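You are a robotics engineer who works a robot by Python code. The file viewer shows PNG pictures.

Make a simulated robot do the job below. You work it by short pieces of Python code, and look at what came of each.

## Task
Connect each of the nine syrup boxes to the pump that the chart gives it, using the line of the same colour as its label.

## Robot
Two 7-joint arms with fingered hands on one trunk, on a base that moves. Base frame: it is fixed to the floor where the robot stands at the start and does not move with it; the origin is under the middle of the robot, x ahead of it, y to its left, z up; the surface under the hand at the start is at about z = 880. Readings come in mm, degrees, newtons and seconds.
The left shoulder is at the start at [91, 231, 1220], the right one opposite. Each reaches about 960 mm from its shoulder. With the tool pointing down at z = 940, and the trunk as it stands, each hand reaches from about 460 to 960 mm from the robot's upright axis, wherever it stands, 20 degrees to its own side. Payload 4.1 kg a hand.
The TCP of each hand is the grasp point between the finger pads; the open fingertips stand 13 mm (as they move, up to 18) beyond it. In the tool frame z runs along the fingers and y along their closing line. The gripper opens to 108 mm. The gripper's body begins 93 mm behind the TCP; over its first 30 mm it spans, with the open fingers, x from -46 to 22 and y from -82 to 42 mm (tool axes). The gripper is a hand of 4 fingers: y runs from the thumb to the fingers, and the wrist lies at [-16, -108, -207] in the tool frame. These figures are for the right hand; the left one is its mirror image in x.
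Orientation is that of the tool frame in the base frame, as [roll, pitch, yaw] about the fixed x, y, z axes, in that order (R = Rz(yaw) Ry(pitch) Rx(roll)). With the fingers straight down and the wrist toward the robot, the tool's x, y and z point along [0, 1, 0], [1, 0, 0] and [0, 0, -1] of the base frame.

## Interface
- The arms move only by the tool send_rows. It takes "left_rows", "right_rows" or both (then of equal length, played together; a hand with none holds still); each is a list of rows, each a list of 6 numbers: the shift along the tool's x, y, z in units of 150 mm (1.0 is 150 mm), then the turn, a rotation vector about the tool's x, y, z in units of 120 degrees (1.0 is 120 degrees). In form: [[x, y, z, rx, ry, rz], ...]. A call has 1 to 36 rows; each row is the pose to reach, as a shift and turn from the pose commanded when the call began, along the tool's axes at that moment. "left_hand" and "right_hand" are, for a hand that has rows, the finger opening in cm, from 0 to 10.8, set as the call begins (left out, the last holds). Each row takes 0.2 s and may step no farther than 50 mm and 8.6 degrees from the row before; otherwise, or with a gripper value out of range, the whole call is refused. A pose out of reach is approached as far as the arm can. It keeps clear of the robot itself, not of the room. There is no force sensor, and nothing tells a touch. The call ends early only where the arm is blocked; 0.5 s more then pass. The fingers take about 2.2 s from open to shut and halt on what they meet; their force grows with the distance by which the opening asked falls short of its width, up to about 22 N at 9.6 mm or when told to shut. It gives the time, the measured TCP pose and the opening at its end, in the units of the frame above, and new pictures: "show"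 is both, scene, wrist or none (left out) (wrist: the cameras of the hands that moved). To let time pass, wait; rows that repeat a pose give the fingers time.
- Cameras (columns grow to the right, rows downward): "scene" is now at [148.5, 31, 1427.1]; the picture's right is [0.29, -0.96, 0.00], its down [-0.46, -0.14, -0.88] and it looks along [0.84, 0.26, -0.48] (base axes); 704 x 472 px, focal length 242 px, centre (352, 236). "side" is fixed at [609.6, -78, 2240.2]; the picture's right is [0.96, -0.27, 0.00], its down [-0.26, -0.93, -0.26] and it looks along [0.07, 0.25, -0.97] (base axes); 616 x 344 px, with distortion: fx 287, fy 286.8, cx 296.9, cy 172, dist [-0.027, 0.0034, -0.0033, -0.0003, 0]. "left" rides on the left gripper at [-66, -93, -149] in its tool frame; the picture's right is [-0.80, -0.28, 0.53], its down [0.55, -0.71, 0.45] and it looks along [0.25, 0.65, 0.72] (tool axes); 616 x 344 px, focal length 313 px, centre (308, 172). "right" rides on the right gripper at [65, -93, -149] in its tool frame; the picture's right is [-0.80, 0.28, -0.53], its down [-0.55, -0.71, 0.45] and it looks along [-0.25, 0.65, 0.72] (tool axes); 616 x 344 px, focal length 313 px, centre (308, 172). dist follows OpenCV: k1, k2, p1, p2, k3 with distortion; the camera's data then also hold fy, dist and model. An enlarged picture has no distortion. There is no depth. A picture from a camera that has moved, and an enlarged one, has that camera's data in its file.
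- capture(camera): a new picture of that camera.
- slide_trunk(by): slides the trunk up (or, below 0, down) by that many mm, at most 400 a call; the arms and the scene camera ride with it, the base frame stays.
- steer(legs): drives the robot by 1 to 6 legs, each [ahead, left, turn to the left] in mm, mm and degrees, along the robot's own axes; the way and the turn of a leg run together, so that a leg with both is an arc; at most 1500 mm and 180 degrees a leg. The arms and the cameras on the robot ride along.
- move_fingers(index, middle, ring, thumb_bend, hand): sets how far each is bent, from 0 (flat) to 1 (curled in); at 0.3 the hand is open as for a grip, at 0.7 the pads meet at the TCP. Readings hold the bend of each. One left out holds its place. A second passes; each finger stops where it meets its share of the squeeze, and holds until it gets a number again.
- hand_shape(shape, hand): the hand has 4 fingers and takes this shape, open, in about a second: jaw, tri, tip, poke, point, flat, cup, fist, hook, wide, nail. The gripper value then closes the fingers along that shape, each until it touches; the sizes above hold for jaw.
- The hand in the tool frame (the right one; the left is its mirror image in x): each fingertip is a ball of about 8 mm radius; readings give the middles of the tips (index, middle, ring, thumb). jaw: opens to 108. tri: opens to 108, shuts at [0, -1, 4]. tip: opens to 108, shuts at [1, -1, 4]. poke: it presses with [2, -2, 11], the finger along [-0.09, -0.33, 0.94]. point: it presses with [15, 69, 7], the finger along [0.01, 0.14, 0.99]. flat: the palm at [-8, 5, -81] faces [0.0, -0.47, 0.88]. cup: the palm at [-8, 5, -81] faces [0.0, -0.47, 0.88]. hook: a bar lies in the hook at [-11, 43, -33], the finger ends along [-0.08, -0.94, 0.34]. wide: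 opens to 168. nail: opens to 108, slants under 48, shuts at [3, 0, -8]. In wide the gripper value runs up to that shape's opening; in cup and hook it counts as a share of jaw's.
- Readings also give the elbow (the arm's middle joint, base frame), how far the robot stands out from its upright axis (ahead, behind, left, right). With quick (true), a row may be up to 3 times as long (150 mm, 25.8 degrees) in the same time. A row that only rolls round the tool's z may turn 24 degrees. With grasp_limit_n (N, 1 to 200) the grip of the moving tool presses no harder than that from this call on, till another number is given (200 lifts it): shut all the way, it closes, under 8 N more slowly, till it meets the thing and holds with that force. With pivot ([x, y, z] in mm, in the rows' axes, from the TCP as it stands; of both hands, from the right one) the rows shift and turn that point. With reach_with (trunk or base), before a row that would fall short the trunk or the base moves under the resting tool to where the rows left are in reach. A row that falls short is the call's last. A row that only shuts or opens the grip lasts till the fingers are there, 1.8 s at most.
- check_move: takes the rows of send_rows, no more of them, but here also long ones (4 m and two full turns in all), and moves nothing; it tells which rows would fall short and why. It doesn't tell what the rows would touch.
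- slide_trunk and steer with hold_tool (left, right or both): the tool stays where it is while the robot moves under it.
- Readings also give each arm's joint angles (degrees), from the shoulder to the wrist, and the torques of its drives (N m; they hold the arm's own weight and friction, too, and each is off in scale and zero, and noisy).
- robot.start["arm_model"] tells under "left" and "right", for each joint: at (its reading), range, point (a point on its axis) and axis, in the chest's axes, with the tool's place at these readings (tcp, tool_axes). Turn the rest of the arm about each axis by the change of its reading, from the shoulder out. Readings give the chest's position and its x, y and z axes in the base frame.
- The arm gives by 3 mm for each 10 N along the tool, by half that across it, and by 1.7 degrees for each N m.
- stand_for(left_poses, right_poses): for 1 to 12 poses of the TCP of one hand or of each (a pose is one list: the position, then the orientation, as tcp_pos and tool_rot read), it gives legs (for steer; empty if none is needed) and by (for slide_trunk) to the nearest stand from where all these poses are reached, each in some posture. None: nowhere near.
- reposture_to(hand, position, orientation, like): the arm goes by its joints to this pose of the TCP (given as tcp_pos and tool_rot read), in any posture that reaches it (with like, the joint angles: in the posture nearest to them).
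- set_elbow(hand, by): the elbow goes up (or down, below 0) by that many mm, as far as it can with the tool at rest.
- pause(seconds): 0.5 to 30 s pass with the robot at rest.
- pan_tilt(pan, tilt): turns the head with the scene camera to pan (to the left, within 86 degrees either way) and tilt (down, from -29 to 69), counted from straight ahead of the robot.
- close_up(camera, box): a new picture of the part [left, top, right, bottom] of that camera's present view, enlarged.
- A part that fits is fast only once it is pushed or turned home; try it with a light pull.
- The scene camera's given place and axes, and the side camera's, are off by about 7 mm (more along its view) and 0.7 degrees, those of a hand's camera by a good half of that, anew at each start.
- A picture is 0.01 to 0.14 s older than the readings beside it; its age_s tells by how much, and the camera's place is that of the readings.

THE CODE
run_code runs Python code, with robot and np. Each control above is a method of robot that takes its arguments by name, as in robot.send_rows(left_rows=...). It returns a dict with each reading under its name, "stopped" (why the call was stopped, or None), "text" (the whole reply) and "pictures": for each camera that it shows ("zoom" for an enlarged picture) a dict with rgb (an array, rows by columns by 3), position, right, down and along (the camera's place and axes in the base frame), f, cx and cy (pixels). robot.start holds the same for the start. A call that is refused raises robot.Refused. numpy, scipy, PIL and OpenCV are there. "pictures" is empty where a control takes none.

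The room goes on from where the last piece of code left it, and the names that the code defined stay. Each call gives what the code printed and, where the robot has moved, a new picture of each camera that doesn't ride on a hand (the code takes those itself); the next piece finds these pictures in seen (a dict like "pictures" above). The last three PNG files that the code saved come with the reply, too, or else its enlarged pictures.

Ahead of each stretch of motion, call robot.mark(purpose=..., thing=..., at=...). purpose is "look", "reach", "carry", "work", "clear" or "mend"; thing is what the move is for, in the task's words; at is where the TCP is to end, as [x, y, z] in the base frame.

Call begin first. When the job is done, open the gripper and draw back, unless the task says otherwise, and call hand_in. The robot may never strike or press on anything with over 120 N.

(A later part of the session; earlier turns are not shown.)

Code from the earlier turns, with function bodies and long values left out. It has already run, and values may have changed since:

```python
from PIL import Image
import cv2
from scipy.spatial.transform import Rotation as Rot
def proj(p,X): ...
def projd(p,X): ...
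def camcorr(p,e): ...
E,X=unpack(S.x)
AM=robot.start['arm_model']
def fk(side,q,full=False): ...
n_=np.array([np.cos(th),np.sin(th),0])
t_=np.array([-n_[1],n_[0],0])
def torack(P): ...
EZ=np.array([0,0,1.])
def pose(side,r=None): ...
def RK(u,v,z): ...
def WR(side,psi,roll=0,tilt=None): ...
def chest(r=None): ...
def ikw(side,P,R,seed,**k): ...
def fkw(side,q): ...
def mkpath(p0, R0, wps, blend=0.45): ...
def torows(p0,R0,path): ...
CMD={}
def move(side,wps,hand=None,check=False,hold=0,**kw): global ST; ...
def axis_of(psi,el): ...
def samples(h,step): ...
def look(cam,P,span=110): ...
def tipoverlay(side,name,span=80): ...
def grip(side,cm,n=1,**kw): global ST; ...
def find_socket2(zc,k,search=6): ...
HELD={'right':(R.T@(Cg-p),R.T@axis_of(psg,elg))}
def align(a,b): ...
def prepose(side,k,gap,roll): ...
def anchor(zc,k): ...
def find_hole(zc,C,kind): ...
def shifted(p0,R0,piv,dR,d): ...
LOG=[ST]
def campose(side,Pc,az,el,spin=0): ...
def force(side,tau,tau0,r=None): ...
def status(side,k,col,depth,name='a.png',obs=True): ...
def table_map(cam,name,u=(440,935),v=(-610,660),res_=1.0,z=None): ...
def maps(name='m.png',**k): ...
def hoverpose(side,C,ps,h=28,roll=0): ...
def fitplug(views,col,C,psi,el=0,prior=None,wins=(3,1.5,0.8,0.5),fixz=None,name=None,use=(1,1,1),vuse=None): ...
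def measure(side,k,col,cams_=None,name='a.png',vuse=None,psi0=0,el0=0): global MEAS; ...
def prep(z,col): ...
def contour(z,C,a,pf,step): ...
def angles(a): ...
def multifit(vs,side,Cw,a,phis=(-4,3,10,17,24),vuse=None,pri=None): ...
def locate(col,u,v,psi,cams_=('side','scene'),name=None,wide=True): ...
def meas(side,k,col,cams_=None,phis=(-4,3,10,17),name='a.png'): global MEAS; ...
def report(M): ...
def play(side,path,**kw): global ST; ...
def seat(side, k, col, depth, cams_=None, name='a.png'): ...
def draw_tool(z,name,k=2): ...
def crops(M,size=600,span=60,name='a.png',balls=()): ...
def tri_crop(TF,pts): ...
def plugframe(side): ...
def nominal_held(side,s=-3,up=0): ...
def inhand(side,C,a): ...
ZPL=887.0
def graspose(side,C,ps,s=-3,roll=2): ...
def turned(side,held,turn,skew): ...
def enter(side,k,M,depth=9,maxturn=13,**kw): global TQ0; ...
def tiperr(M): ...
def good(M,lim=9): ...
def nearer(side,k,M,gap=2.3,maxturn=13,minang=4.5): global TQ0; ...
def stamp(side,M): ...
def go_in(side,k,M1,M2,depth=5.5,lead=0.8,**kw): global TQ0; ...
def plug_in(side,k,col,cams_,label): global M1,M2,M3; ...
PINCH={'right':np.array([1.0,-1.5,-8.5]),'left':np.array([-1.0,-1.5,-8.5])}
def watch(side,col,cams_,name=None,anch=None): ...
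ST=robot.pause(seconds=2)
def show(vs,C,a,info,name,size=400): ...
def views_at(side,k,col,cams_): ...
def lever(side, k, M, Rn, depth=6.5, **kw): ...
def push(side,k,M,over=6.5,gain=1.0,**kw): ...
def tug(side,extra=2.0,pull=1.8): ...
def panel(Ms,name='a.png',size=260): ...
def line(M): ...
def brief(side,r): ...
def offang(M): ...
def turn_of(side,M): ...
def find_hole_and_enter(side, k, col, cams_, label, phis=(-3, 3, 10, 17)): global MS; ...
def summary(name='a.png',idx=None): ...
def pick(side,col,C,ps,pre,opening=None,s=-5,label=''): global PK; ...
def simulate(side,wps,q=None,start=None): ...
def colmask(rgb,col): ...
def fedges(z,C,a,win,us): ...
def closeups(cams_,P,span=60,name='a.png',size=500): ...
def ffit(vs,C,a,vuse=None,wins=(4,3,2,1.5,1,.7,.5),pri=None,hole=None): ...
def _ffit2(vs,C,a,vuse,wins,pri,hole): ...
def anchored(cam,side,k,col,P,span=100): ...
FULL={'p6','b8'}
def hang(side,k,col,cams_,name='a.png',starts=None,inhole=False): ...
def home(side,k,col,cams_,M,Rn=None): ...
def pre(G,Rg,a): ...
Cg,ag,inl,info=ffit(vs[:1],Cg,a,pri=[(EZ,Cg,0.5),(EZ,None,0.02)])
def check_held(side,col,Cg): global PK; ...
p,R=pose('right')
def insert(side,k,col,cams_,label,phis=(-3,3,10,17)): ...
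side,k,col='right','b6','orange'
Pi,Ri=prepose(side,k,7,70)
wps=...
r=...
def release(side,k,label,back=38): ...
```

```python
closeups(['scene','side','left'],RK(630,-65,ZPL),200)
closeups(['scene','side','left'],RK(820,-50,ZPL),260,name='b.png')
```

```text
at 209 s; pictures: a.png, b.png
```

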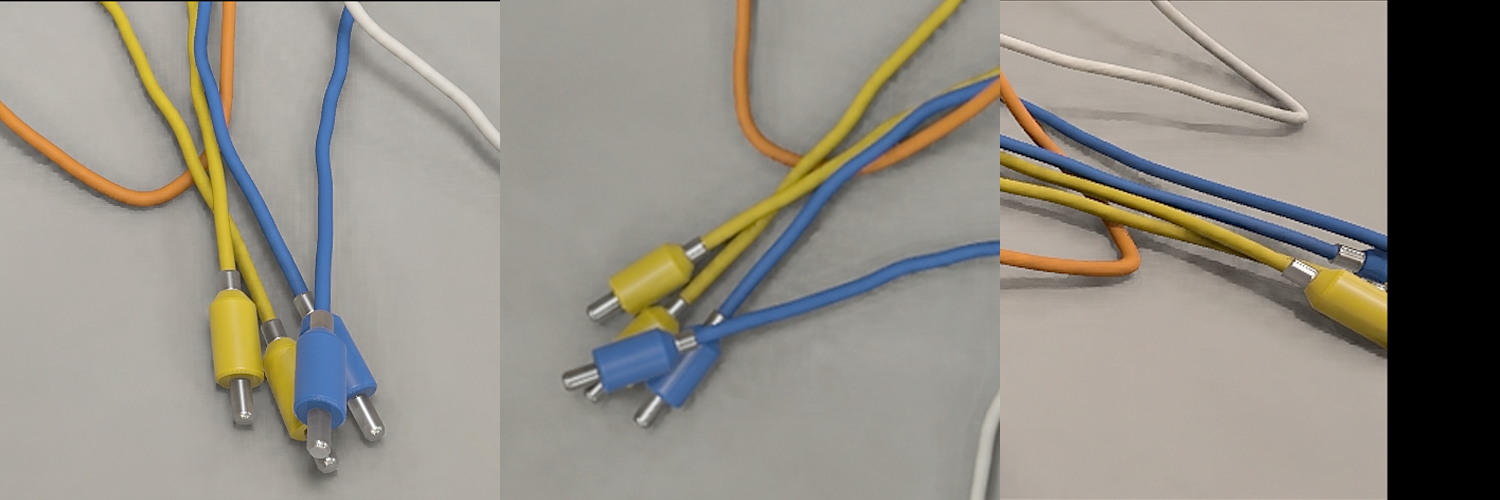

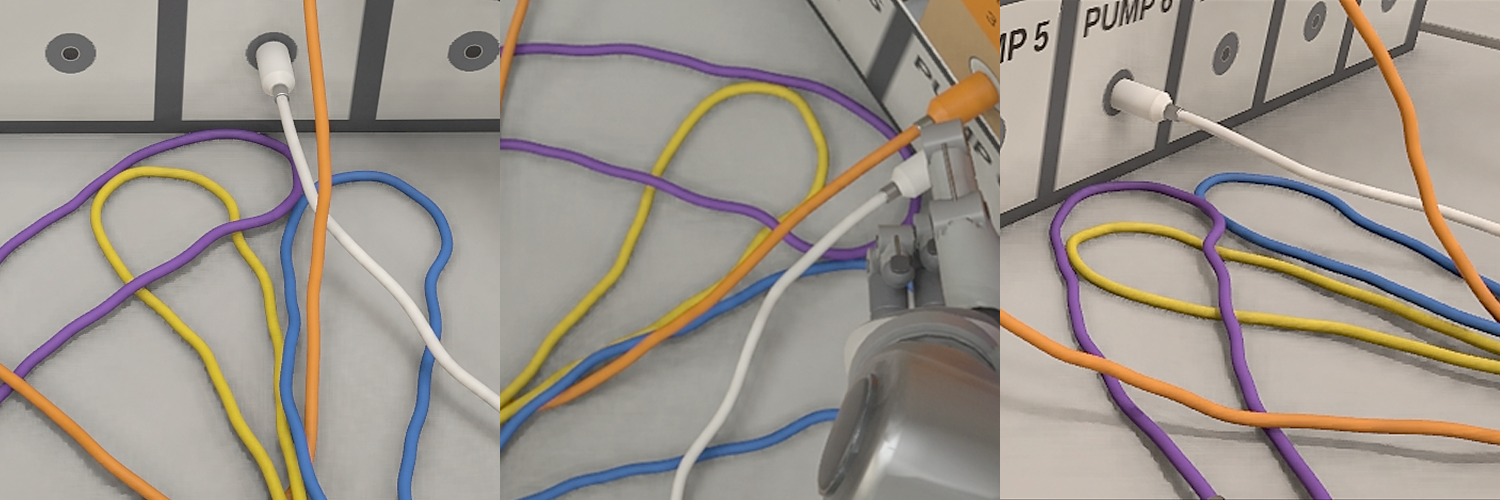

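```python
def locate3(col,u,v,z,psi,el=0,cams_=('side','scene'),name=None):
    C=RK(u,v,z); vs=[prep(look(c,C,90),col) for c in cams_]; out=[]
    for ds in(-6,0,6):
      for dl in(-4,0,4):
        for dz in (-4,3):
          for dp in(-8,8):
            a=axis_of(psi+dp,el); out.append(ffit(vs,C+a*ds+np.cross(EZ,a)*dl+EZ*dz,a,wins=(5,4,3,2,1.5,1,.7,.5)))
    C,a,inl,info=max(out,key=lambda o:sum(o[2]))
    print(col,torack(C).round(1),np.round(angles(a),1),'inliers',inl)
    if name: show(vs,C,a,info,name)
    return C,a
CA,aA=locate3('blue',574,-81,903,172,5,name='b.png')
print(ST['left_joint angles'])
def sweep(side,C,psis,seed,dv=0):
    # base shifted by dv along the rack (the target is shifted the other way instead)
    q=np.array(seed,float); out=[]
    for ps in psis:
        G,Rg=graspose(side,C-t_*dv,ps,s=-5,roll=0); q,e,m,el=ikw(side,G,Rg,q,it=40); out.append((ps,round(e,1),round(m),q.round().astype(int).tolist(),torack(el+t_*dv).round().tolist()))
    return out
for dv in (0,-100):
    print('left',dv)
    for o in sweep('left',CA,range(-60,-221,-10),[85,60,-100,110,-135,75,-5],dv)[::2]: print(o)
print('right')
for o in sweep('right',CA,range(0,201,10),ST['right_joint angles'])[10::2]: print(o)
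```

```text
blue [569.3 -79.5 904. ] [167.4   4.2] inliers [75, 126]
[43.6, 99.5, -48.8, 112.9, 162.4, -27.7, -31.5]
left 0
(-60, np.float64(0.0), 26, [113, 5, -107, 118, -128, 82, 10], [574.0, 122.0, 1317.0])
(-80, np.float64(0.0), 19, [107, 15, -106, 125, -144, 75, -7], [600.0, 194.0, 1306.0])
(-100, np.float64(0.0), 14, [82, 32, -87, 125, -150, 65, -52], [609.0, 351.0, 1182.0])
(-120, np.float64(0.0), 27, [68, 37, -75, 117, -133, 48, -96], [579.0, 410.0, 1112.0])
(-140, np.float64(0.0), 35, [81, 38, -93, 105, -96, 21, -137], [598.0, 391.0, 1186.0])
(-160, np.float64(12.6), 0, [54, 27, -58, 93, -88, 59, -172], [549.0, 375.0, 1013.0])
(-180, np.float64(50.6), 0, [52, 15, -47, 79, -88, 82, -172], [542.0, 304.0, 980.0])
(-200, np.float64(83.6), 0, [57, 6, -46, 64, -87, 96, -172], [553.0, 239.0, 998.0])
(-220, np.float64(118.4), 0, [65, -1, -51, 47, -85, 106, -172], [561.0, 173.0, 1035.0])
left -100
(-60, np.float64(0.0), 11, [108, 16, -112, 133, -138, 87, 13], [600.0, 102.0, 1312.0])
(-80, np.float64(0.0), 6, [94, 34, -103, 138, -154, 79, -19], [609.0, 242.0, 1258.0])
(-100, np.float64(0.0), 10, [59, 49, -69, 134, -147, 63, -77], [529.0, 392.0, 1098.0])
(-120, np.float64(0.0), 21, [58, 53, -69, 123, -125, 43, -111], [517.0, 412.0, 1106.0])
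(-140, np.float64(0.0), 15, [64, 53, -79, 111, -89, 31, -157], [533.0, 401.0, 1131.0])
(-160, np.float64(24.0), 0, [43, 35, -45, 100, -88, 70, -172], [495.0, 344.0, 981.0])
(-180, np.float64(55.5), 0, [44, 24, -39, 87, -87, 90, -172], [510.0, 275.0, 959.0])
(-200, np.float64(83.5), 0, [49, 17, -41, 76, -86, 103, -172], [535.0, 219.0, 973.0])
(-220, np.float64(111.6), 0, [56, 11, -47, 65, -86, 112, -172], [556.0, 167.0, 999.0])
right
(100, np.float64(0.0), 10, [31, 68, -43, 134, -129, 49, -108], [372.0, -534.0, 1079.0])
(120, np.float64(0.0), 22, [53, 75, -74, 122, -99, 25, -144], [416.0, -532.0, 1167.0])
(140, np.float64(14.8), 0, [26, 53, -32, 111, -88, 64, -172], [383.0, -485.0, 995.0])
(160, np.float64(45.0), 0, [28, 40, -25, 101, -86, 87, -172], [416.0, -420.0, 948.0])
(180, np.float64(69.9), 0, [35, 33, -27, 91, -86, 102, -172], [458.0, -372.0, 946.0])
(200, np.float64(93.6), 0, [41, 28, -32, 83, -86, 112, -172], [495.0, -329.0, 958.0])
at 209 s; pictures: b.png
```

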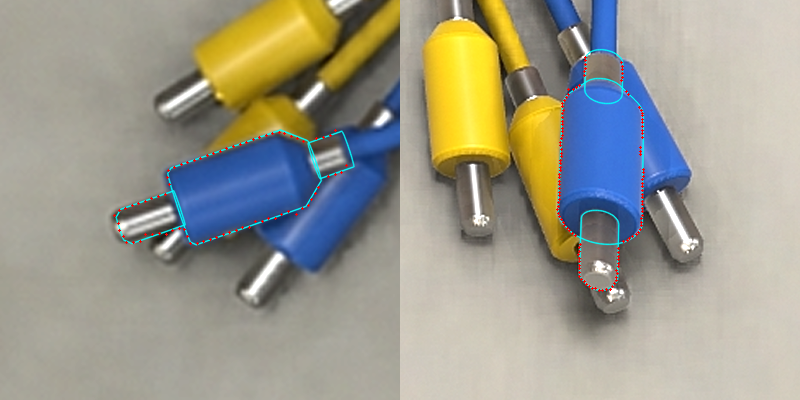

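```python
zl=robot.capture(camera='left')['pictures']['left']; zr=robot.capture(camera='right')['pictures']['right']
Image.fromarray(np.hstack([zl['rgb'],zr['rgb']])).save('a.png')
Cg1,psg1=locate('green',572,115,-97,name='b.png'); Cg2,psg2=locate('green',533,123,-100)
qL=np.array(ST['left_joint angles'])
for nm,seed in (('neg',[82,32,-87,125,30,-65,128]),('pos',[82,32,-87,125,-150,65,-52])):
    G,Rg=graspose('left',Cg1,psg1,s=-5,roll=0); q,e,m,el=ikw('left',G,Rg,np.array(seed,float),it=60); print(nm,'pick',round(e,1),round(m),q.round(),torack(el).round())
    HELD['left']=turned('left',nominal_held('left',-5,-1.8),0,-2)
    for roll in (35,45,55):
        Pi,Ri=prepose('left','p7',7,roll)
        print(roll,end=' '); q2=simulate('left',[(G+EZ*70,WR('left',psg1,15),25),(RK(620,-60,1060),WR('left',-55,roll),35),(RK(730,-170,1000),WR('left',-15,roll),35),(Pi+n_*25,Ri,18)],q=q,start=(G,Rg))
```

```text
green [573.3 115.9 887.2] -99.3 inliers [70, 148]
green [534.  123.8 887.1] -101.2 inliers [72, 149]
neg pick 0.0 1 [ 40.  64. -80. 143.   7. -53. 109.] [ 415.  586. 1072.]
35 sim [39.8  0. ] [ 86. -22. -37.  18.  23. -79. 164.]
45 sim [37.2  0. ] [ 73. -20. -23.  38.   9. -83. 163.]
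55 sim [36.6  0. ] [ 66. -19. -19.  48.   8. -81. 162.]
pos pick 0.0 10 [  38.   63.  -52.  134. -139.   53.  -97.] [ 420.  582. 1070.]
35 sim [55.6  0. ] [ 96. -18. -87.   2. -94.  69. -33.]
45 sim [ 0.  10.7] [ 94.  -4. -88.  23. -93.  63. -19.]
55 sim [ 0.  10.7] [ 91.   3. -86.  34. -93.  56. -13.]
at 209 s; pictures: a.png, b.png
```

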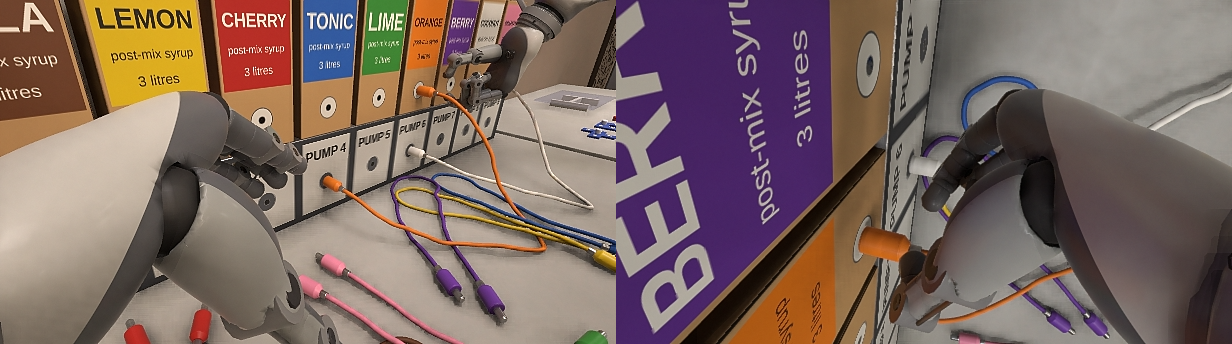

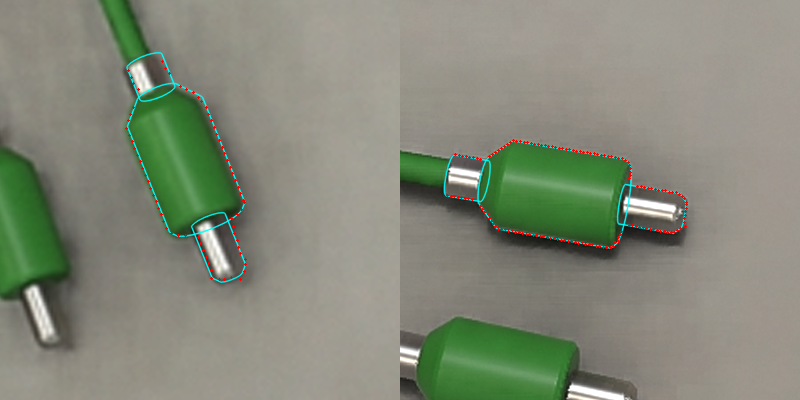

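```python
p,R=pose('right'); P=p+R@np.array([-10,0,-25.])
ZS={c:look(c,P,130) for c in('left','scene','side')}
T=[]
for c,z in ZS.items():
    sc=z['f']/((P-z['position'])@z['along']); cc=proj(z,P); size=600; k=size/(130*sc); h=size//2
    im=cv2.warpAffine(z['rgb'],np.array([[k,0,h-k*(cc[0]-.5)],[0,k,h-k*(cc[1]-.5)]]),(size,size),flags=cv2.INTER_CUBIC)
    im=np.clip(255*(im/255.)**0.65,0,255).astype(np.uint8); z['k']=k; z['cc']=cc
    for t in ST['right_fingertips']:
        uv=(proj(z,p+R@np.array(t))-cc)*k+h; cv2.drawMarker(im,(int(uv[0]),int(uv[1])),(255,0,0),cv2.MARKER_CROSS,10)
    T.append(im); print(c,(R.T@z['along']).round(2))
Image.fromarray(np.hstack(T)).save('a.png'); print(ST['right_fingertips'])
```

```text
left [0.82 0.57 0.07]
scene [0.59 0.51 0.62]
side [-0.15  0.82  0.55]
[[1.8, 22.0, -7.4], [-9.3, -4.7, -51.0], [-27.2, -7.3, -59.7], [-0.3, -22.7, -8.4]]
at 209 s; pictures: a.png
```

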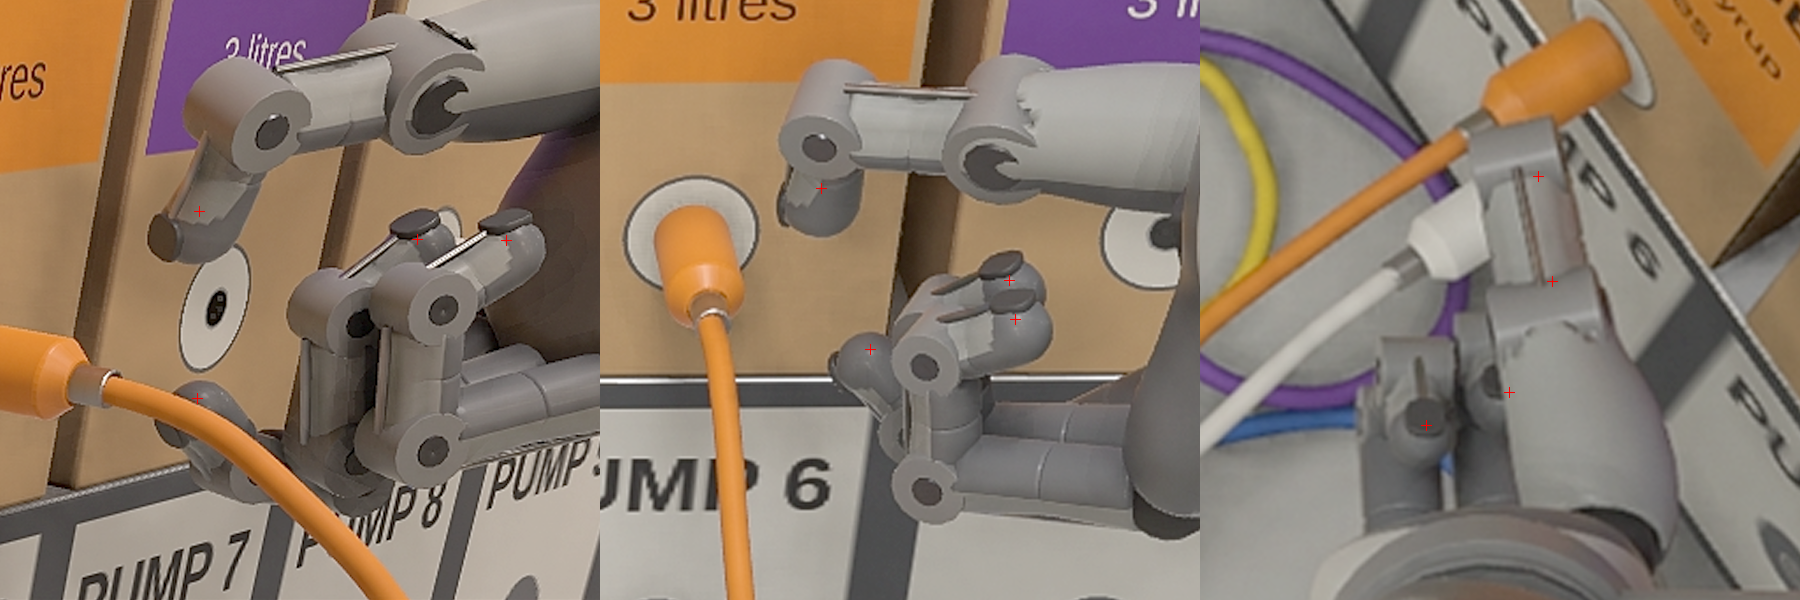

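```python
def unz(c,uv):
    z=ZS[c]; x=(np.array(uv,float)-300)/z['k']+z['cc']; d=z['along']+z['right']*(x[0]-z['cx'])/z['f']+z['down']*(x[1]-z['cy'])/z['f']; return z['position'],d/np.linalg.norm(d)
def tri2(obs):
    A=np.zeros((3,3)); b=np.zeros(3)
    for o,d in obs: M=np.eye(3)-np.outer(d,d); A+=M; b+=M@o
    return np.linalg.solve(A,b)
A_,U_=plugframe('right')
for nm,a,b in [('thumbIP',(272,132),(220,147)),('thumbMCP',(440,105),(390,165)),('ringDIP',(443,310),(324,368)),('ringPIP',(434,451),(326,490)),('idxDIP',(255,480),(298,437)),('thumb ball',(205,235),(220,212)),('idx ball',(195,408),(265,357)),('thumb nail',(165,236),(183,205)),('ring ball',(515,242),(426,328))]:
    Q=R.T@(tri2([unz('left',a),unz('scene',b)])-p); d=Q-PINCH['right']
    print(nm,Q.round(1),'| along,up,lat',np.round([d@A_,d@U_,d[1]],1))
```

```text
thumbIP [-12.4 -40.7 -18.2] | along,up,lat [-16.5   1.1 -39.2]
thumbMCP [-11.  -34.1 -54.2] | along,up,lat [-34.4  32.4 -32.6]
ringDIP [-36.1  -1.2 -41.5] | along,up,lat [-48.9   8.3   0.3]
ringPIP [-41.5  27.3 -37. ] | along,up,lat [-51.2   1.6  28.8]
idxDIP [ -9.3  39.3 -14.2] | along,up,lat [-11.8  -0.6  40.8]
thumb ball [ -3.2 -18.4  -8. ] | along,up,lat [ -3.3  -2.6 -16.9]
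idx ball [ 0.5 23.3 -6.1] | along,up,lat [ 0.8 -2.3 24.8]
thumb nail [ -3.  -20.7   0.4] | along,up,lat [  1.3  -9.7 -19.2]
ring ball [-27.4  -6.  -61.6] | along,up,lat [-52.2  30.   -4.5]
at 209 s; pictures: none, as the robot has not moved
```

```python
Cp1,psp1=locate('purple',700,150,150,name='b.png'); Cp2,psp2=locate('purple',660,136,140)
a=axis_of(psp1,0); print('purple2 in purple1 frame: along, left',((Cp2-Cp1)@a).round(1),((Cp2-Cp1)@np.cross(EZ,a)).round(1))
def nudge_path(side,C,ps,s,near,H,d,dyaw):
    # near: 'thumb' or 'index' = the side on which a neighbour of height H lies; the plug is pushed d mm away from it
    rho=np.degrees(np.arcsin((H-0.5)/80)); h0=41*np.sin(np.radians(rho))-1.5; sg=1 if near=='thumb' else -1
    def P(off,roll,h,yaw):
        Rf=WR(side,ps+yaw,0); away=Rf[:,1]*sg; R=WR(side,ps+yaw,roll*sg)
        G0,_=graspose(side,C,ps,s=s,roll=0); pin=G0+WR(side,ps,0)@PINCH[side]+WR(side,ps,0)[:,1]*sg*off+EZ*h
        return pin-R@PINCH[side],R
    return [(*P(0,rho,h0+21,0),20),(*P(0,rho,h0+1.2,0),8),(*P(d*0.75,rho,h0+1.2,dyaw*0.7),8),(*P(d,0,0,dyaw),6)]
def preP(G,Rg,a): return [(RK(790,-115,1125),WR('right',15,50),40),(RK(690,20,1090),WR('right',80,15),45),(G+EZ*70,Rg,40)]
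G,Rg=graspose('right',Cp1,psp1,s=-5,roll=0)
wpsP=preP(G,Rg,a)+nudge_path('right',Cp1,psp1,-5,'thumb',9,16,-6)
q=simulate('right',wpsP); r=move('right',wpsP,check=True)
HELD['right']=turned('right',nominal_held('right',-5,-1.8),0,-2)
Pi,Ri=prepose('right','p9',7,45)
wc=[(G+EZ*80,WR('right',135,5),25),(RK(610,130,1150),WR('right',60,15),45),(RK(610,-250,1100),WR('right',-30,30),48),(RK(730,-400,990),WR('right',-15,45),45),(Pi-n_*45,Ri,35),(Pi+n_*22,Ri,18)]
simulate('right',wc,q=q,start=wpsP[-1][:2])
closeups(['scene','side'],RK(700,130,ZPL),200)
```

```text
purple [703.4 147.6 887.1] 151.3 inliers [69, 122]
purple [660.1 134.1 887. ] 141.6 inliers [71, 138]
purple2 in purple1 frame: along, left 31.5 32.6
sim [27.6  0. ] [  56.   22.  -52.   70.  -89.   58. -172.]
30 right hand would fall short: row 22, 23, 24, 25, 26, 27, 28, 29, 30 (row 22: joint 7 at its end (1 is at the shoulder); short by 15.0 mm and 6.0 degrees; another posture of the arm reaches the last pose; with reach_with the robot looks for a place from which the rows are in reach)
right fingertips at the last pose, as now bent (base frame): [[646.0, 382.0, 888.0], [667.0, 347.0, 919.0], [686.0, 338.0, 917.0], [633.0, 338.0, 888.0]]
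sim [15.3  0. ] [ 67.  70. -77.  61. -81.  53. -63.]
at 209 s; pictures: scene, side, b.png, a.png
```

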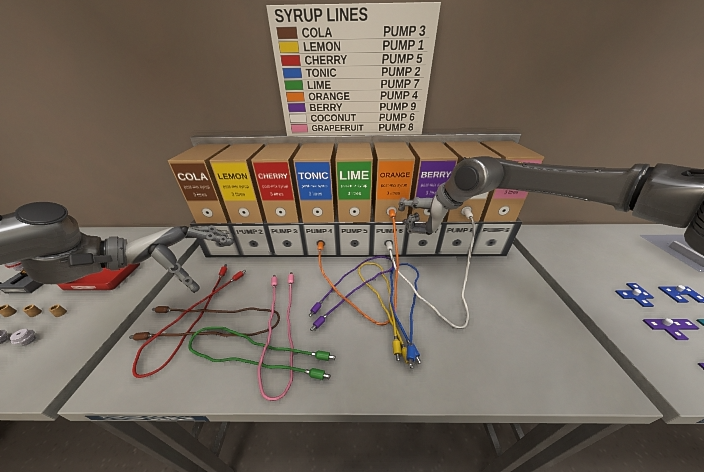

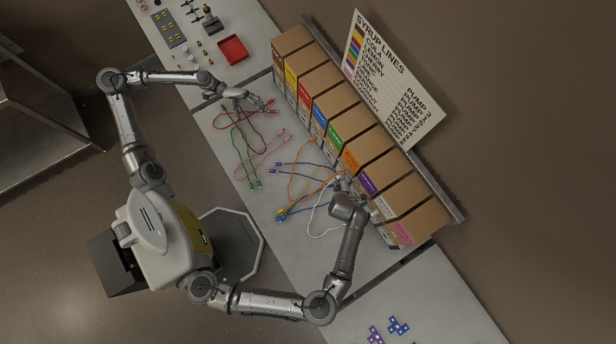

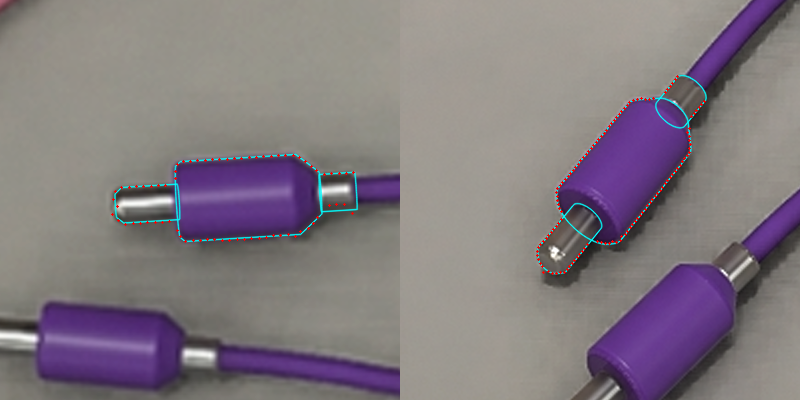

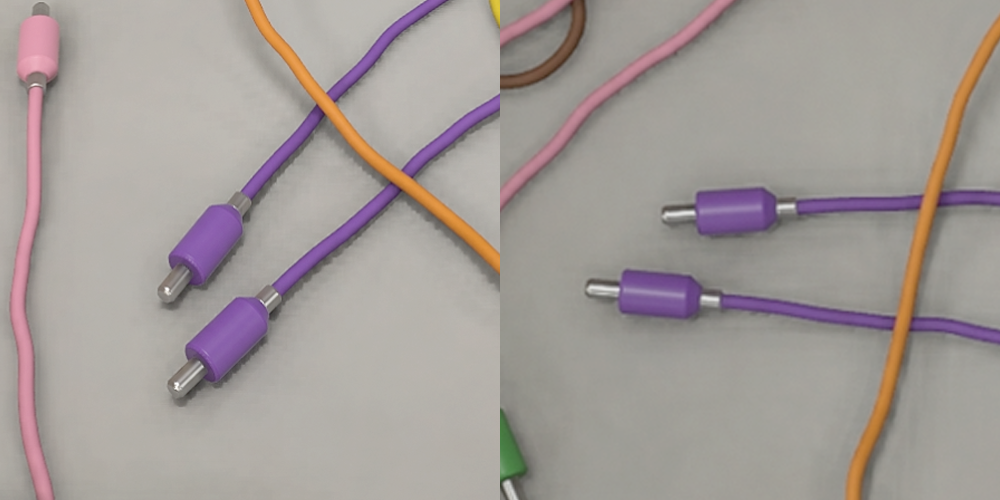

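```python
def ikfree(side,p,R,q,it=30):
    for k in range(it):
        pp,RR,pts,axs=fk(side,q,True); e=np.r_[(p-pp)/300,Rot.from_matrix(R@RR.T).as_rotvec()]
        J=np.vstack([np.cross(axs,pp-pts).T/300,axs.T]); dq=J.T@np.linalg.solve(J@J.T+1e-4*np.eye(6),e); m=np.abs(dq).max()
        if m>0.3: dq*=0.3/m
        q=q+np.degrees(dq)
        if m<1e-4: break
    return q,np.linalg.norm(e),J,pts
def manifold(side,P,R,seed,dv=0,dz=0,du=0,n=60,every=4,minm=-10):
    c,A=chest(); c=c+t_*dv+EZ*dz+n_*du; p=A.T@(P-c); Rr=A.T@R; lim=np.array(AM[side]['range']); out=[]
    q0,e,J,pts=ikfree(side,p,Rr,np.array(seed,float),80)
    if e>1e-2: return []
    for sg in(1,-1):
        q=q0.copy(); prev=None; L=[]
        for i in range(n):
            q,e,J,pts=ikfree(side,p,Rr,q); nv=np.linalg.svd(J)[2][-1]
            nv*=sg*np.sign(nv[0]) if prev is None else np.sign(nv@prev); prev=nv
            m=np.minimum(q-lim[:,0],lim[:,1]-q).min()
            if e<1e-2 and m>minm and i%every==0: L.append((round(m),q.round().astype(int).tolist(),torack(A@pts[3]+c).round().astype(int).tolist()))
            q=q+nv*4
        out=L[::-1] if sg==1 else out+L
    return out
for dv in(0,-150,150):
    print('dv',dv)
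    for o in manifold('right',G,Rg,[56,22,-52,70,-89,58,-172],dv=dv): print('  ',o)
```

```text
dv 0
dv -150
dv 150
at 209 s; pictures: none, as the robot has not moved
```

```python
for dv in(0,-200,200):
    print('dv',dv)
    for o in manifold('right',G,Rg,[56,22,-52,70,-89,58,-172],dv=dv,minm=-45,every=6): print('  ',o)
print('flipped')
for o in manifold('right',G,Rg,[56,22,-52,70,91,-58,-10],minm=-5,every=6): print('  ',o)
```

```text
dv 0
   (-45, [82, 31, -104, 76, -25, 31, -217], [606, -275, 1175])
   (-35, [76, 31, -93, 73, -41, 36, -207], [600, -283, 1140])
   (-27, [70, 30, -80, 71, -57, 44, -199], [589, -286, 1101])
   (-22, [63, 27, -66, 70, -71, 53, -194], [575, -281, 1058])
   (-20, [56, 22, -51, 69, -85, 62, -192], [557, -265, 1014])
   (-20, [56, 22, -51, 69, -85, 62, -192], [557, -265, 1014])
   (-21, [50, 16, -37, 69, -98, 73, -193], [536, -238, 975])
   (-23, [45, 8, -22, 69, -112, 83, -195], [513, -201, 944])
   (-28, [42, -1, -8, 70, -125, 92, -200], [491, -156, 924])
   (-34, [40, -10, 5, 72, -139, 101, -206], [471, -107, 918])
   (-43, [41, -19, 19, 75, -153, 107, -215], [454, -59, 924])
dv -200
   (-40, [87, 2, -107, 46, -16, 35, -212], [593, -279, 1147])
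   (-33, [82, 1, -95, 42, -35, 39, -205], [588, -282, 1122])
   (-29, [78, 0, -82, 39, -52, 45, -201], [581, -281, 1098])
   (-26, [73, -2, -67, 37, -70, 51, -198], [572, -277, 1075])
   (-25, [69, -5, -52, 37, -86, 57, -197], [560, -269, 1054])
   (-25, [69, -5, -52, 37, -86, 57, -197], [560, -269, 1054])
   (-25, [65, -9, -37, 37, -103, 63, -197], [546, -258, 1036])
   (-27, [61, -13, -21, 38, -119, 68, -199], [530, -243, 1020])
   (-30, [59, -18, -6, 39, -135, 74, -202], [511, -223, 1009])
   (-35, [57, -24, 10, 42, -150, 79, -207], [492, -200, 1005])
   (-40, [58, -30, 27, 45, -165, 83, -212], [473, -174, 1008])
dv 200
   (-42, [60, 52, -75, 80, -51, 53, -214], [522, -229, 1109])
   (-37, [53, 48, -60, 79, -63, 61, -209], [509, -222, 1064])
   (-33, [46, 42, -44, 77, -75, 71, -205], [496, -203, 1018])
   (-33, [46, 42, -44, 77, -75, 71, -205], [496, -203, 1018])
   (-32, [40, 34, -29, 77, -88, 81, -204], [484, -173, 974])
   (-32, [37, 26, -15, 77, -100, 92, -204], [474, -131, 937])
   (-35, [35, 16, -1, 77, -113, 103, -207], [468, -81, 912])
   (-41, [35, 7, 12, 79, -126, 113, -213], [464, -27, 899])
flipped
   (6, [96, 28, -107, 86, 158, -23, -24], [613, -226, 1260])
   (24, [92, 30, -101, 90, 140, -24, -11], [612, -249, 1236])
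   (41, [85, 32, -93, 92, 123, -27, 2], [609, -272, 1201])
   (50, [77, 33, -83, 94, 107, -35, 10], [599, -291, 1150])
   (50, [66, 31, -69, 94, 95, -46, 14], [583, -297, 1088])
   (48, [57, 25, -55, 94, 85, -59, 14], [559, -283, 1026])
   (48, [57, 25, -55, 94, 85, -59, 14], [559, -283, 1026])
   (40, [49, 17, -42, 93, 76, -72, 11], [531, -250, 971])
   (30, [43, 7, -29, 92, 66, -85, 7], [502, -199, 932])
   (19, [40, -3, -17, 91, 55, -96, 0], [475, -138, 913])
   (9, [39, -14, -5, 89, 42, -105, -8], [454, -75, 916])
   (-1, [41, -24, 7, 86, 29, -111, -18], [440, -20, 935])
at 209 s; pictures: none, as the robot has not moved
```

```python
def nudge_path(side,C,ps,s,near,H,d,psh0=None,psh1=None,dirn=None,back=0):
    # near: side ('thumb'/'index') on which a neighbour of height H lies; the plug is pushed d mm away from it. psh0/psh1: hand heading at start/end
    rho=np.degrees(np.arcsin((H-0.5)/80)); h0=41*np.sin(np.radians(rho))-1.5; sg=1 if near=='thumb' else -1
    psh0=ps if psh0 is None else psh0; psh1=psh0 if psh1 is None else psh1
    G0,R0=graspose(side,C,ps,s=s,roll=0); pin0=G0+R0@PINCH[side]
    away=(WR(side,(ps+psh1)/2,0)[:,1]*sg) if dirn is None else axis_of(dirn,0)
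    def P(f,roll,h):
        R=WR(side,psh0+(psh1-psh0)*f,roll*sg); return pin0+away*d*f+EZ*h-axis_of(ps,0)*back*f-R@PINCH[side],R
    return [(*P(0,rho,h0+21),20),(*P(0,rho,h0+1.2),8),(*P(0.75,rho,h0+1.2),8),(*P(1,0,0),6)]
for psh in(122,126,130,134):
    N=nudge_path('right',Cp1,psp1,-5,'thumb',14,32,psh,psh)
    wpsP=[(RK(790,-115,1125),WR('right',15,50),40),(RK(680,20,1090),WR('right',75,15),45),(N[0][0]+EZ*45,N[0][1],40)]+N
    q=simulate('right',wpsP); r=robot.check_move(right_rows=torows(*CMD['right'],mkpath(*CMD['right'],wpsP))); print(psh,len(mkpath(*CMD['right'],wpsP)),r['text'][:200])
    print([torack(x).round().tolist() for x in fkw('right',q)[2][[3,4,5,6]]])
```

```text
sim [ 0.  29.6] [  73.   32.  -81.   82.  -96.   29. -140.]
122 29 every row is in reach
right fingertips at the last pose, as now bent (base frame): [[665.0, 390.0, 888.0], [671.0, 350.0, 919.0], [685.0, 334.0, 917.0], [636.0, 355.0, 888.0]]
[[594.0, -294.0, 1124.0], [666.0, -216.0, 1094.0], [703.0, 10.0, 1047.0], [718.0, 48.0, 1010.0]]
sim [ 0. 21.] [  68.   31.  -75.   79.  -92.   34. -151.]
126 29 every row is in reach
right fingertips at the last pose, as now bent (base frame): [[663.0, 391.0, 888.0], [672.0, 352.0, 919.0], [686.0, 337.0, 917.0], [637.0, 355.0, 888.0]]
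[[586.0, -293.0, 1097.0], [662.0, -217.0, 1071.0], [713.0, 10.0, 1047.0], [726.0, 48.0, 1010.0]]
sim [ 0.  11.6] [  65.   29.  -69.   77.  -90.   39. -160.]
130 30 every row is in reach
right fingertips at the last pose, as now bent (base frame): [[660.0, 393.0, 888.0], [672.0, 354.0, 919.0], [687.0, 340.0, 917.0], [637.0, 354.0, 888.0]]
[[580.0, -288.0, 1074.0], [659.0, -215.0, 1051.0], [723.0, 10.0, 1047.0], [734.0, 49.0, 1010.0]]
sim [0.  3.7] [  62.   27.  -64.   74.  -88.   44. -168.]
134 30 every row is in reach
right fingertips at the last pose, as now bent (base frame): [[658.0, 394.0, 888.0], [673.0, 356.0, 919.0], [689.0, 344.0, 917.0], [637.0, 354.0, 888.0]]
[[574.0, -281.0, 1055.0], [657.0, -210.0, 1036.0], [734.0, 10.0, 1047.0], [741.0, 50.0, 1010.0]]
at 209 s; pictures: scene, side
```

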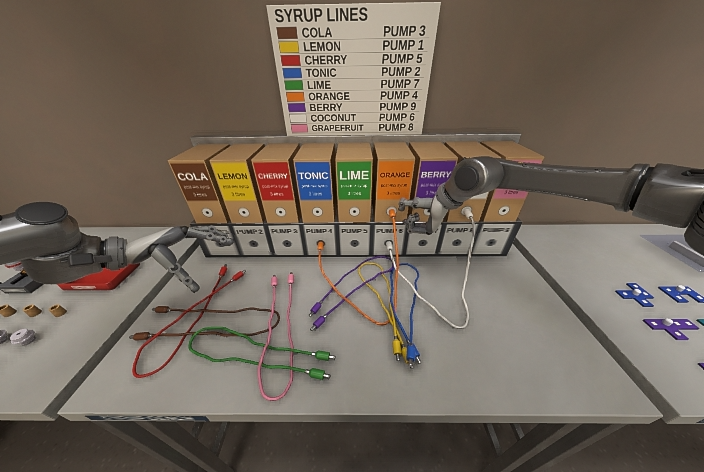

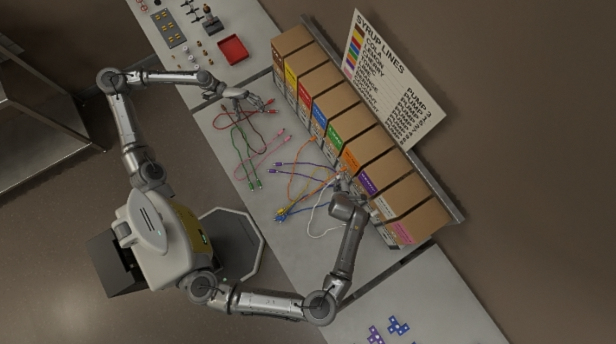

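```python
def between(side,col,s=-5,cams_=None,dps=(-12,0,12)):
    # the plug on the table between the open nails
    global PK
    p,R=pose(side); A,U=plugframe(side); a0=R@A; ps0=angles(a0)[0]; C0=p+R@PINCH[side]-axis_of(ps0,0)*s; C0[2]=ZPL
    vs=[prep(look(c,C0,90),col) for c in (cams_ or [side])]; out=[]
    for ds in(-7,0,7):
        for dl in(-4,4):
            for dp in dps:
                a=axis_of(ps0+dp,0); out.append(ffit(vs,C0+a*ds+np.cross(EZ,a)*dl,a,pri=[(EZ,C0,0.5),(EZ,None,0.02)],wins=(4,3,2,1.5,1,.7,.5)))
    Cg,ag,inl,info=max(out,key=lambda o:sum(o[2])); PK=dict(vs=vs,C=Cg,a=ag,info=info)
    ct=R.T@(Cg-p)-PINCH[side]; sk=np.degrees(np.arcsin((R.T@ag)[1])); print('  between',inl,inhand(side,Cg,ag),torack(Cg).round(1),round(angles(ag)[0],1))
    ok=inl[0]>=50 and -3.5<ct@A+s<4.0 and abs(ct[1])<7 and abs(sk)<17 and (p-CMD[side][0])[2]<2.9
    return ok,Cg,ag
def close_on(side,col,Cg):
    r=grip(side,0.0,n=5); LOG.append(r); n=check_held(side,col,Cg); return n>50 and r[side+'_opening']>9
N=nudge_path('right',Cp1,psp1,-5,'thumb',14,32,130,130)
wpsP=[(RK(790,-115,1125),WR('right',15,50),40),(RK(680,20,1090),WR('right',75,15),45),(N[0][0]+EZ*45,N[0][1],40)]+N
robot.mark(purpose='reach',thing='first purple plug',at=N[-1][0].round().tolist())
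r=move('right',wpsP)
ok,Cg,ag=between('right','purple')
if ok: ok=close_on('right','purple',Cg)
print(ok); panel([PK],'b.png',400); closeups(['right','left','scene'],Cg,150)
```

```text
right t 215.2 at [725.7 173.4 881.9] lag [-1.1 -0.3  1.3] open 29.8 q [73, 32, -83, 79, -78, 29, -161] 
  between [103] vs pinch along,up,y [ 5.2 -2.7 -4.1] turned -0.2 skew -11.4 [720.4 171.  887. ] 141.5
right t 216.7 at [727.4 173.8 880.5] lag [ 0.5  0.1 -0.1] open 14.4 q [73, 32, -83, 79, -78, 29, -161] 
   tips [3.7, 13.8, -7.8] [1.5, -14.6, -10.4]
  held [52] vs pinch along,up,y [  8.9 -10.5  -0.5] turned -0.1 skew 3.9
True
at 217 s; pictures: scene, side, b.png, a.png
```

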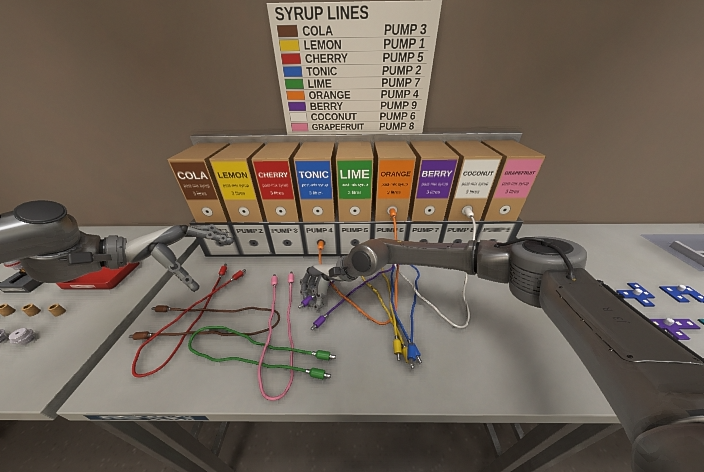

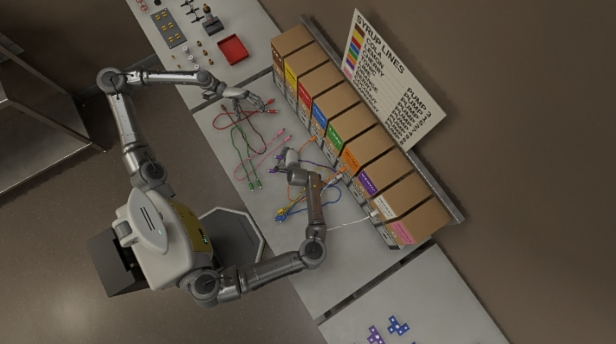

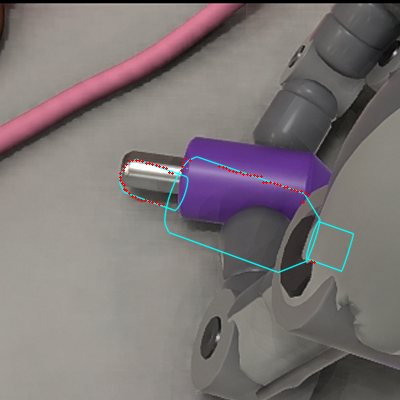

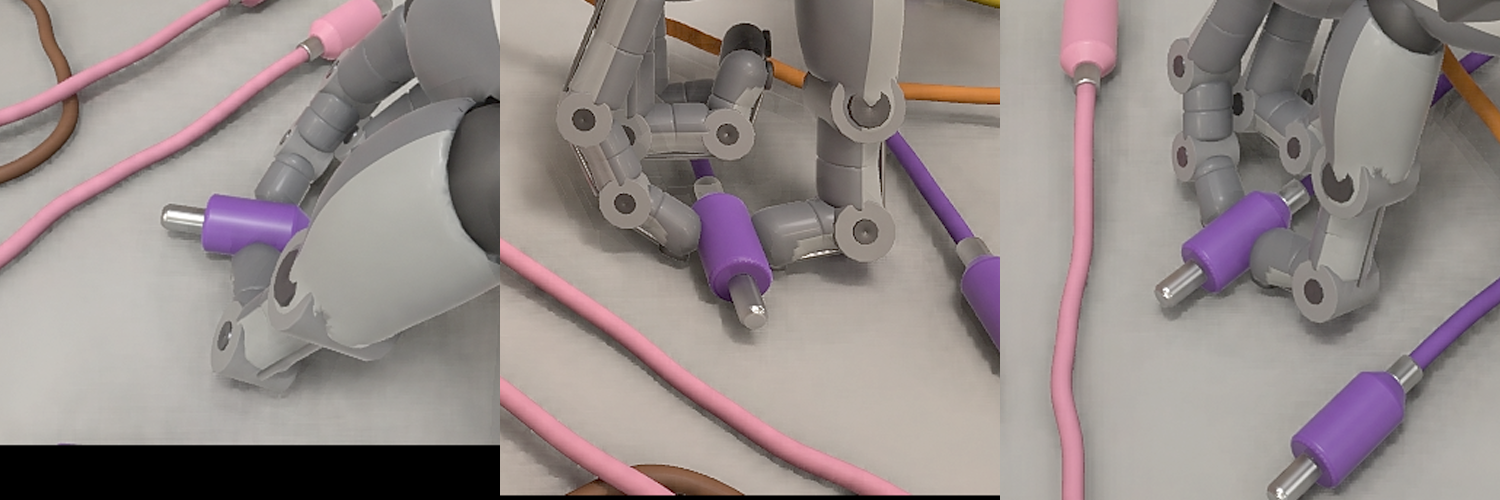

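```python
def check_held(side,col,Cg=None,cams_=None):
    global PK
    A,U=plugframe(side); p,R=pose(side); ps0=angles(R@A)[0]; C0=p+R@PINCH[side]+axis_of(ps0,0)*5; C0[2]=ZPL
    cams_=cams_ or [side]; vs=[prep(look(c,C0,90),col) for c in cams_]; out=[]
    for ds in(-4,3):
        for dl in(-2,2):
            for dp in(-10,0,10):
                a=axis_of(ps0+dp,0); out.append(ffit(vs,C0+a*ds+np.cross(EZ,a)*dl,a,pri=[(EZ,C0,0.7),(EZ,None,0.03)],wins=(4,3,2,1.5,1,.7,.5)))
    Cg,ag,inl,info=max(out,key=lambda o:sum(o[2])); print('  held',inl,inhand(side,Cg,ag))
    PK=dict(vs=vs,C=Cg,a=ag,info=info); ct=R.T@(Cg-p)-PINCH[side]; sk=np.degrees(np.arcsin((R.T@ag)[1]))
    HELD[side]=turned(side,nominal_held(side,-(ct@A),-1.5),0,0.7*sk-1); HELD[side][0][1]+=2.0
    return inl[0]
check_held('right','purple',cams_=['right','scene','left']); panel([PK],'b.png',400)
side,k,col='right','p9','purple'
Pi,Ri=prepose(side,k,8,45); p0,R0=CMD[side]
wc=[(RK(700,185,960),WR(side,122,5),25),(RK(615,170,1160),WR(side,55,12),45),(RK(600,-200,1130),WR(side,-35,30),48),(RK(700,-410,1010),WR(side,-25,45),45),(Pi-n_*55,Ri,35),(Pi,Ri,18)]
simulate(side,wc); r=move(side,wc,check=True)
for c in('scene','side','left'):
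    z=robot.capture(camera=c)['pictures'][c]; d=torack(z['position']-X[k]); print(c,'elev in v-z',np.degrees(np.arctan2(d[2],d[1])).round(),projd(camcorr(z,E[c]),X[k]).round())
```

```text
held [98, 37, 103] vs pinch along,up,y [ 6.5 -0.1  1. ] turned 0.7 skew -8.1
sim [ 0.  14.3] [ 69.  73. -79.  67. -83.  56. -56.]
38 every row is in reach
right fingertips at the last pose, as now bent (base frame): [[937.0, -152.0, 930.0], [907.0, -171.0, 970.0], [887.0, -172.0, 973.0], [932.0, -132.0, 950.0]]
scene elev in v-z 47.0 [492. 242.]
side elev in v-z 83.0 [385. 236.]
left elev in v-z 15.0 [488. 122.]
at 217 s; pictures: scene, side, b.png
```

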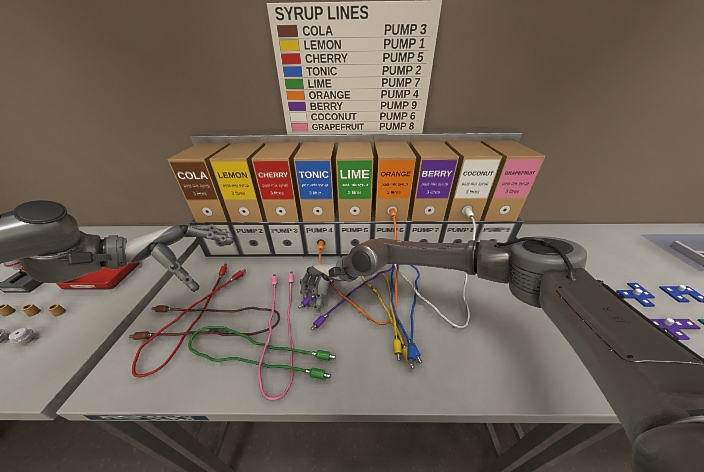

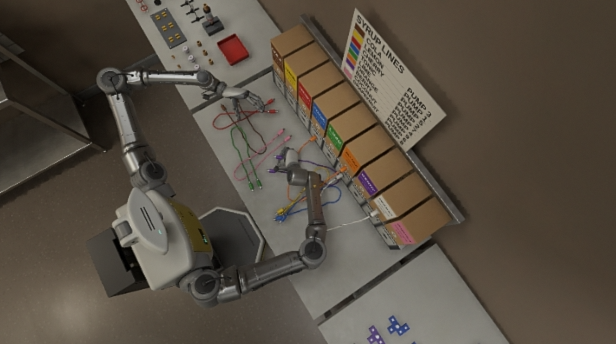

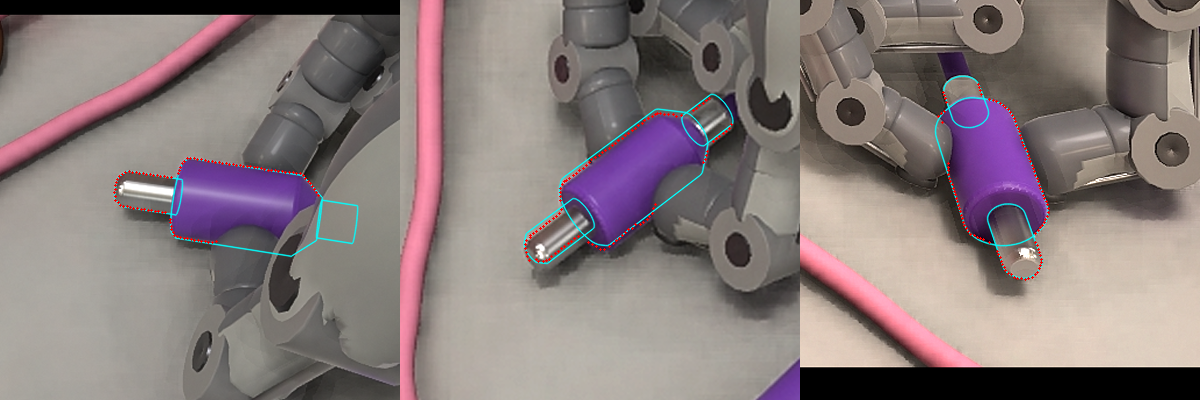

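```python
wc=[(RK(700,185,960),WR(side,115,5),28),(RK(615,170,1160),WR(side,60,15),47),(RK(600,-200,1130),WR(side,-15,32),48),(RK(700,-405,1010),WR(side,-18,45),48),(Pi-n_*55,Ri,40),(Pi,Ri,20)]
print(len(mkpath(*CMD[side],wc)))
r=move(side,wc,check=True)
if 'every row is in reach' in r['text']:
    robot.mark(purpose='carry',thing='purple plug to pump 9',at=Pi.round().tolist())
    r=move(side,wc)
    M=insert(side,k,col,['right','left','side','scene'],'purple plug into pump 9')
```

```text
33
33 every row is in reach
right fingertips at the last pose, as now bent (base frame): [[962.0, -144.0, 930.0], [933.0, -163.0, 970.0], [912.0, -164.0, 973.0], [958.0, -124.0, 950.0]]
right t 224.5 at [ 883.6 -399.5  932.8] lag [ 0.4  1.1 -0.6] open 13.2 q [77, 73, -95, 68, -74, 50, -57] 
right t 225.4 at [ 889.7 -393.   926.2] lag [-0.1  0.4 -0.8] open 13.2 q [77, 72, -95, 67, -74, 49, -57] 
   tips [[3.6, 12.8, -7.7], [0.7, -15.7, -8.9]] force [-0.   0.2  0.1]
right t 226.9 at [ 895.7 -394.1  926.9] lag [-0.5 -0.8 -0.2] open 12.9 q [77, 71, -94, 65, -74, 50, -58] 
   tips [[3.6, 12.8, -7.7], [0.7, -15.7, -8.9]] force [ 2.5 -0.6  0.8]
right t 228.4 at [ 897.9 -399.1  933.9] lag [-0.7  2.8 -0.3] open 12.5 q [77, 71, -94, 64, -73, 51, -59] 
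   tips [[2.6, 12.8, -7.9], [1.2, -13.8, -9.1]] force [ 2.7 -3.2  3.1]
right t 230.1 at [ 907.5 -401.2  932.6] lag [-7.1  2.6 -2.3] open 11.3 q [76, 69, -93, 59, -72, 52, -61] 
   tips [[14.0, 10.3, -8.4], [1.2, -13.8, -9.1]] force [19.7 -6.4  6.9]
right t 231.4 at [ 910.6 -402.4  933.4] lag [ 5.9  1.5 -1.5] open 10.1 q [76, 70, -93, 61, -72, 51, -61] 
   tips [[9.8, 11.1, -8.3], [1.2, -13.8, -8.6]] force [-11.2  -2.4   5.4]
   ['right:p9/72', 'left:p9/72', 'side:p9/53', 'scene:p9/48'] | tip [-9.4 -7.2  6.4] yaw,pitch [-13.9  13.5] inl [100, 113, 46, 54] vs pinch along,up,y [ 6.3 -0.2  2.2] turned 19.6 skew -6.5
   ['right:p9/66', 'left:p9/67', 'side:p9/54', 'scene:b9/72'] | tip [-3.4 -0.3  0.2] yaw,pitch [-13.8  13. ] inl [101, 106, 45, 56] vs pinch along,up,y [ 6.1 -0.1  1.5] turned 19.0 skew -6.2
   ['right:p9/58', 'left:p9/64', 'side:p9/48', 'scene:b9/72'] | tip [ 1.8 -0.3  0.3] yaw,pitch [-15.1  13.1] inl [61, 82, 26, 48] vs pinch along,up,y [ 5.4 -1.7  0.9] turned 20.3 skew -5.2
   ['right:p9/59', 'left:p9/64', 'side:p9/38', 'scene:b9/72'] | tip [ 5.3 -0.2  0.2] yaw,pitch [-4.1  1.4] inl [63, 89, 25, 44] vs pinch along,up,y [ 5.1 -2.4  2. ] turned 4.4 skew -4.9
   ['right loose', 'left:p9/54', 'side:p9/31', 'scene:b9/72'] | tip [13.4  0.4  0.3] yaw,pitch [1.9 1.1] inl [54, 84, 23, 48] vs pinch along,up,y [ 3.4 -1.1  1.3] turned 0.1 skew -9.6
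   ['right:p9/48', 'left:p9/52', 'side:p9/30', 'scene:b9/72'] | tip [13.4  0.5  0.2] yaw,pitch [2.9 0.5] inl [48, 84, 25, 47] vs pinch along,up,y [ 0.3 -2.1  1.5] turned -1.5 skew -9.2
SEATED
at 231 s; pictures: scene, side, a.png
```

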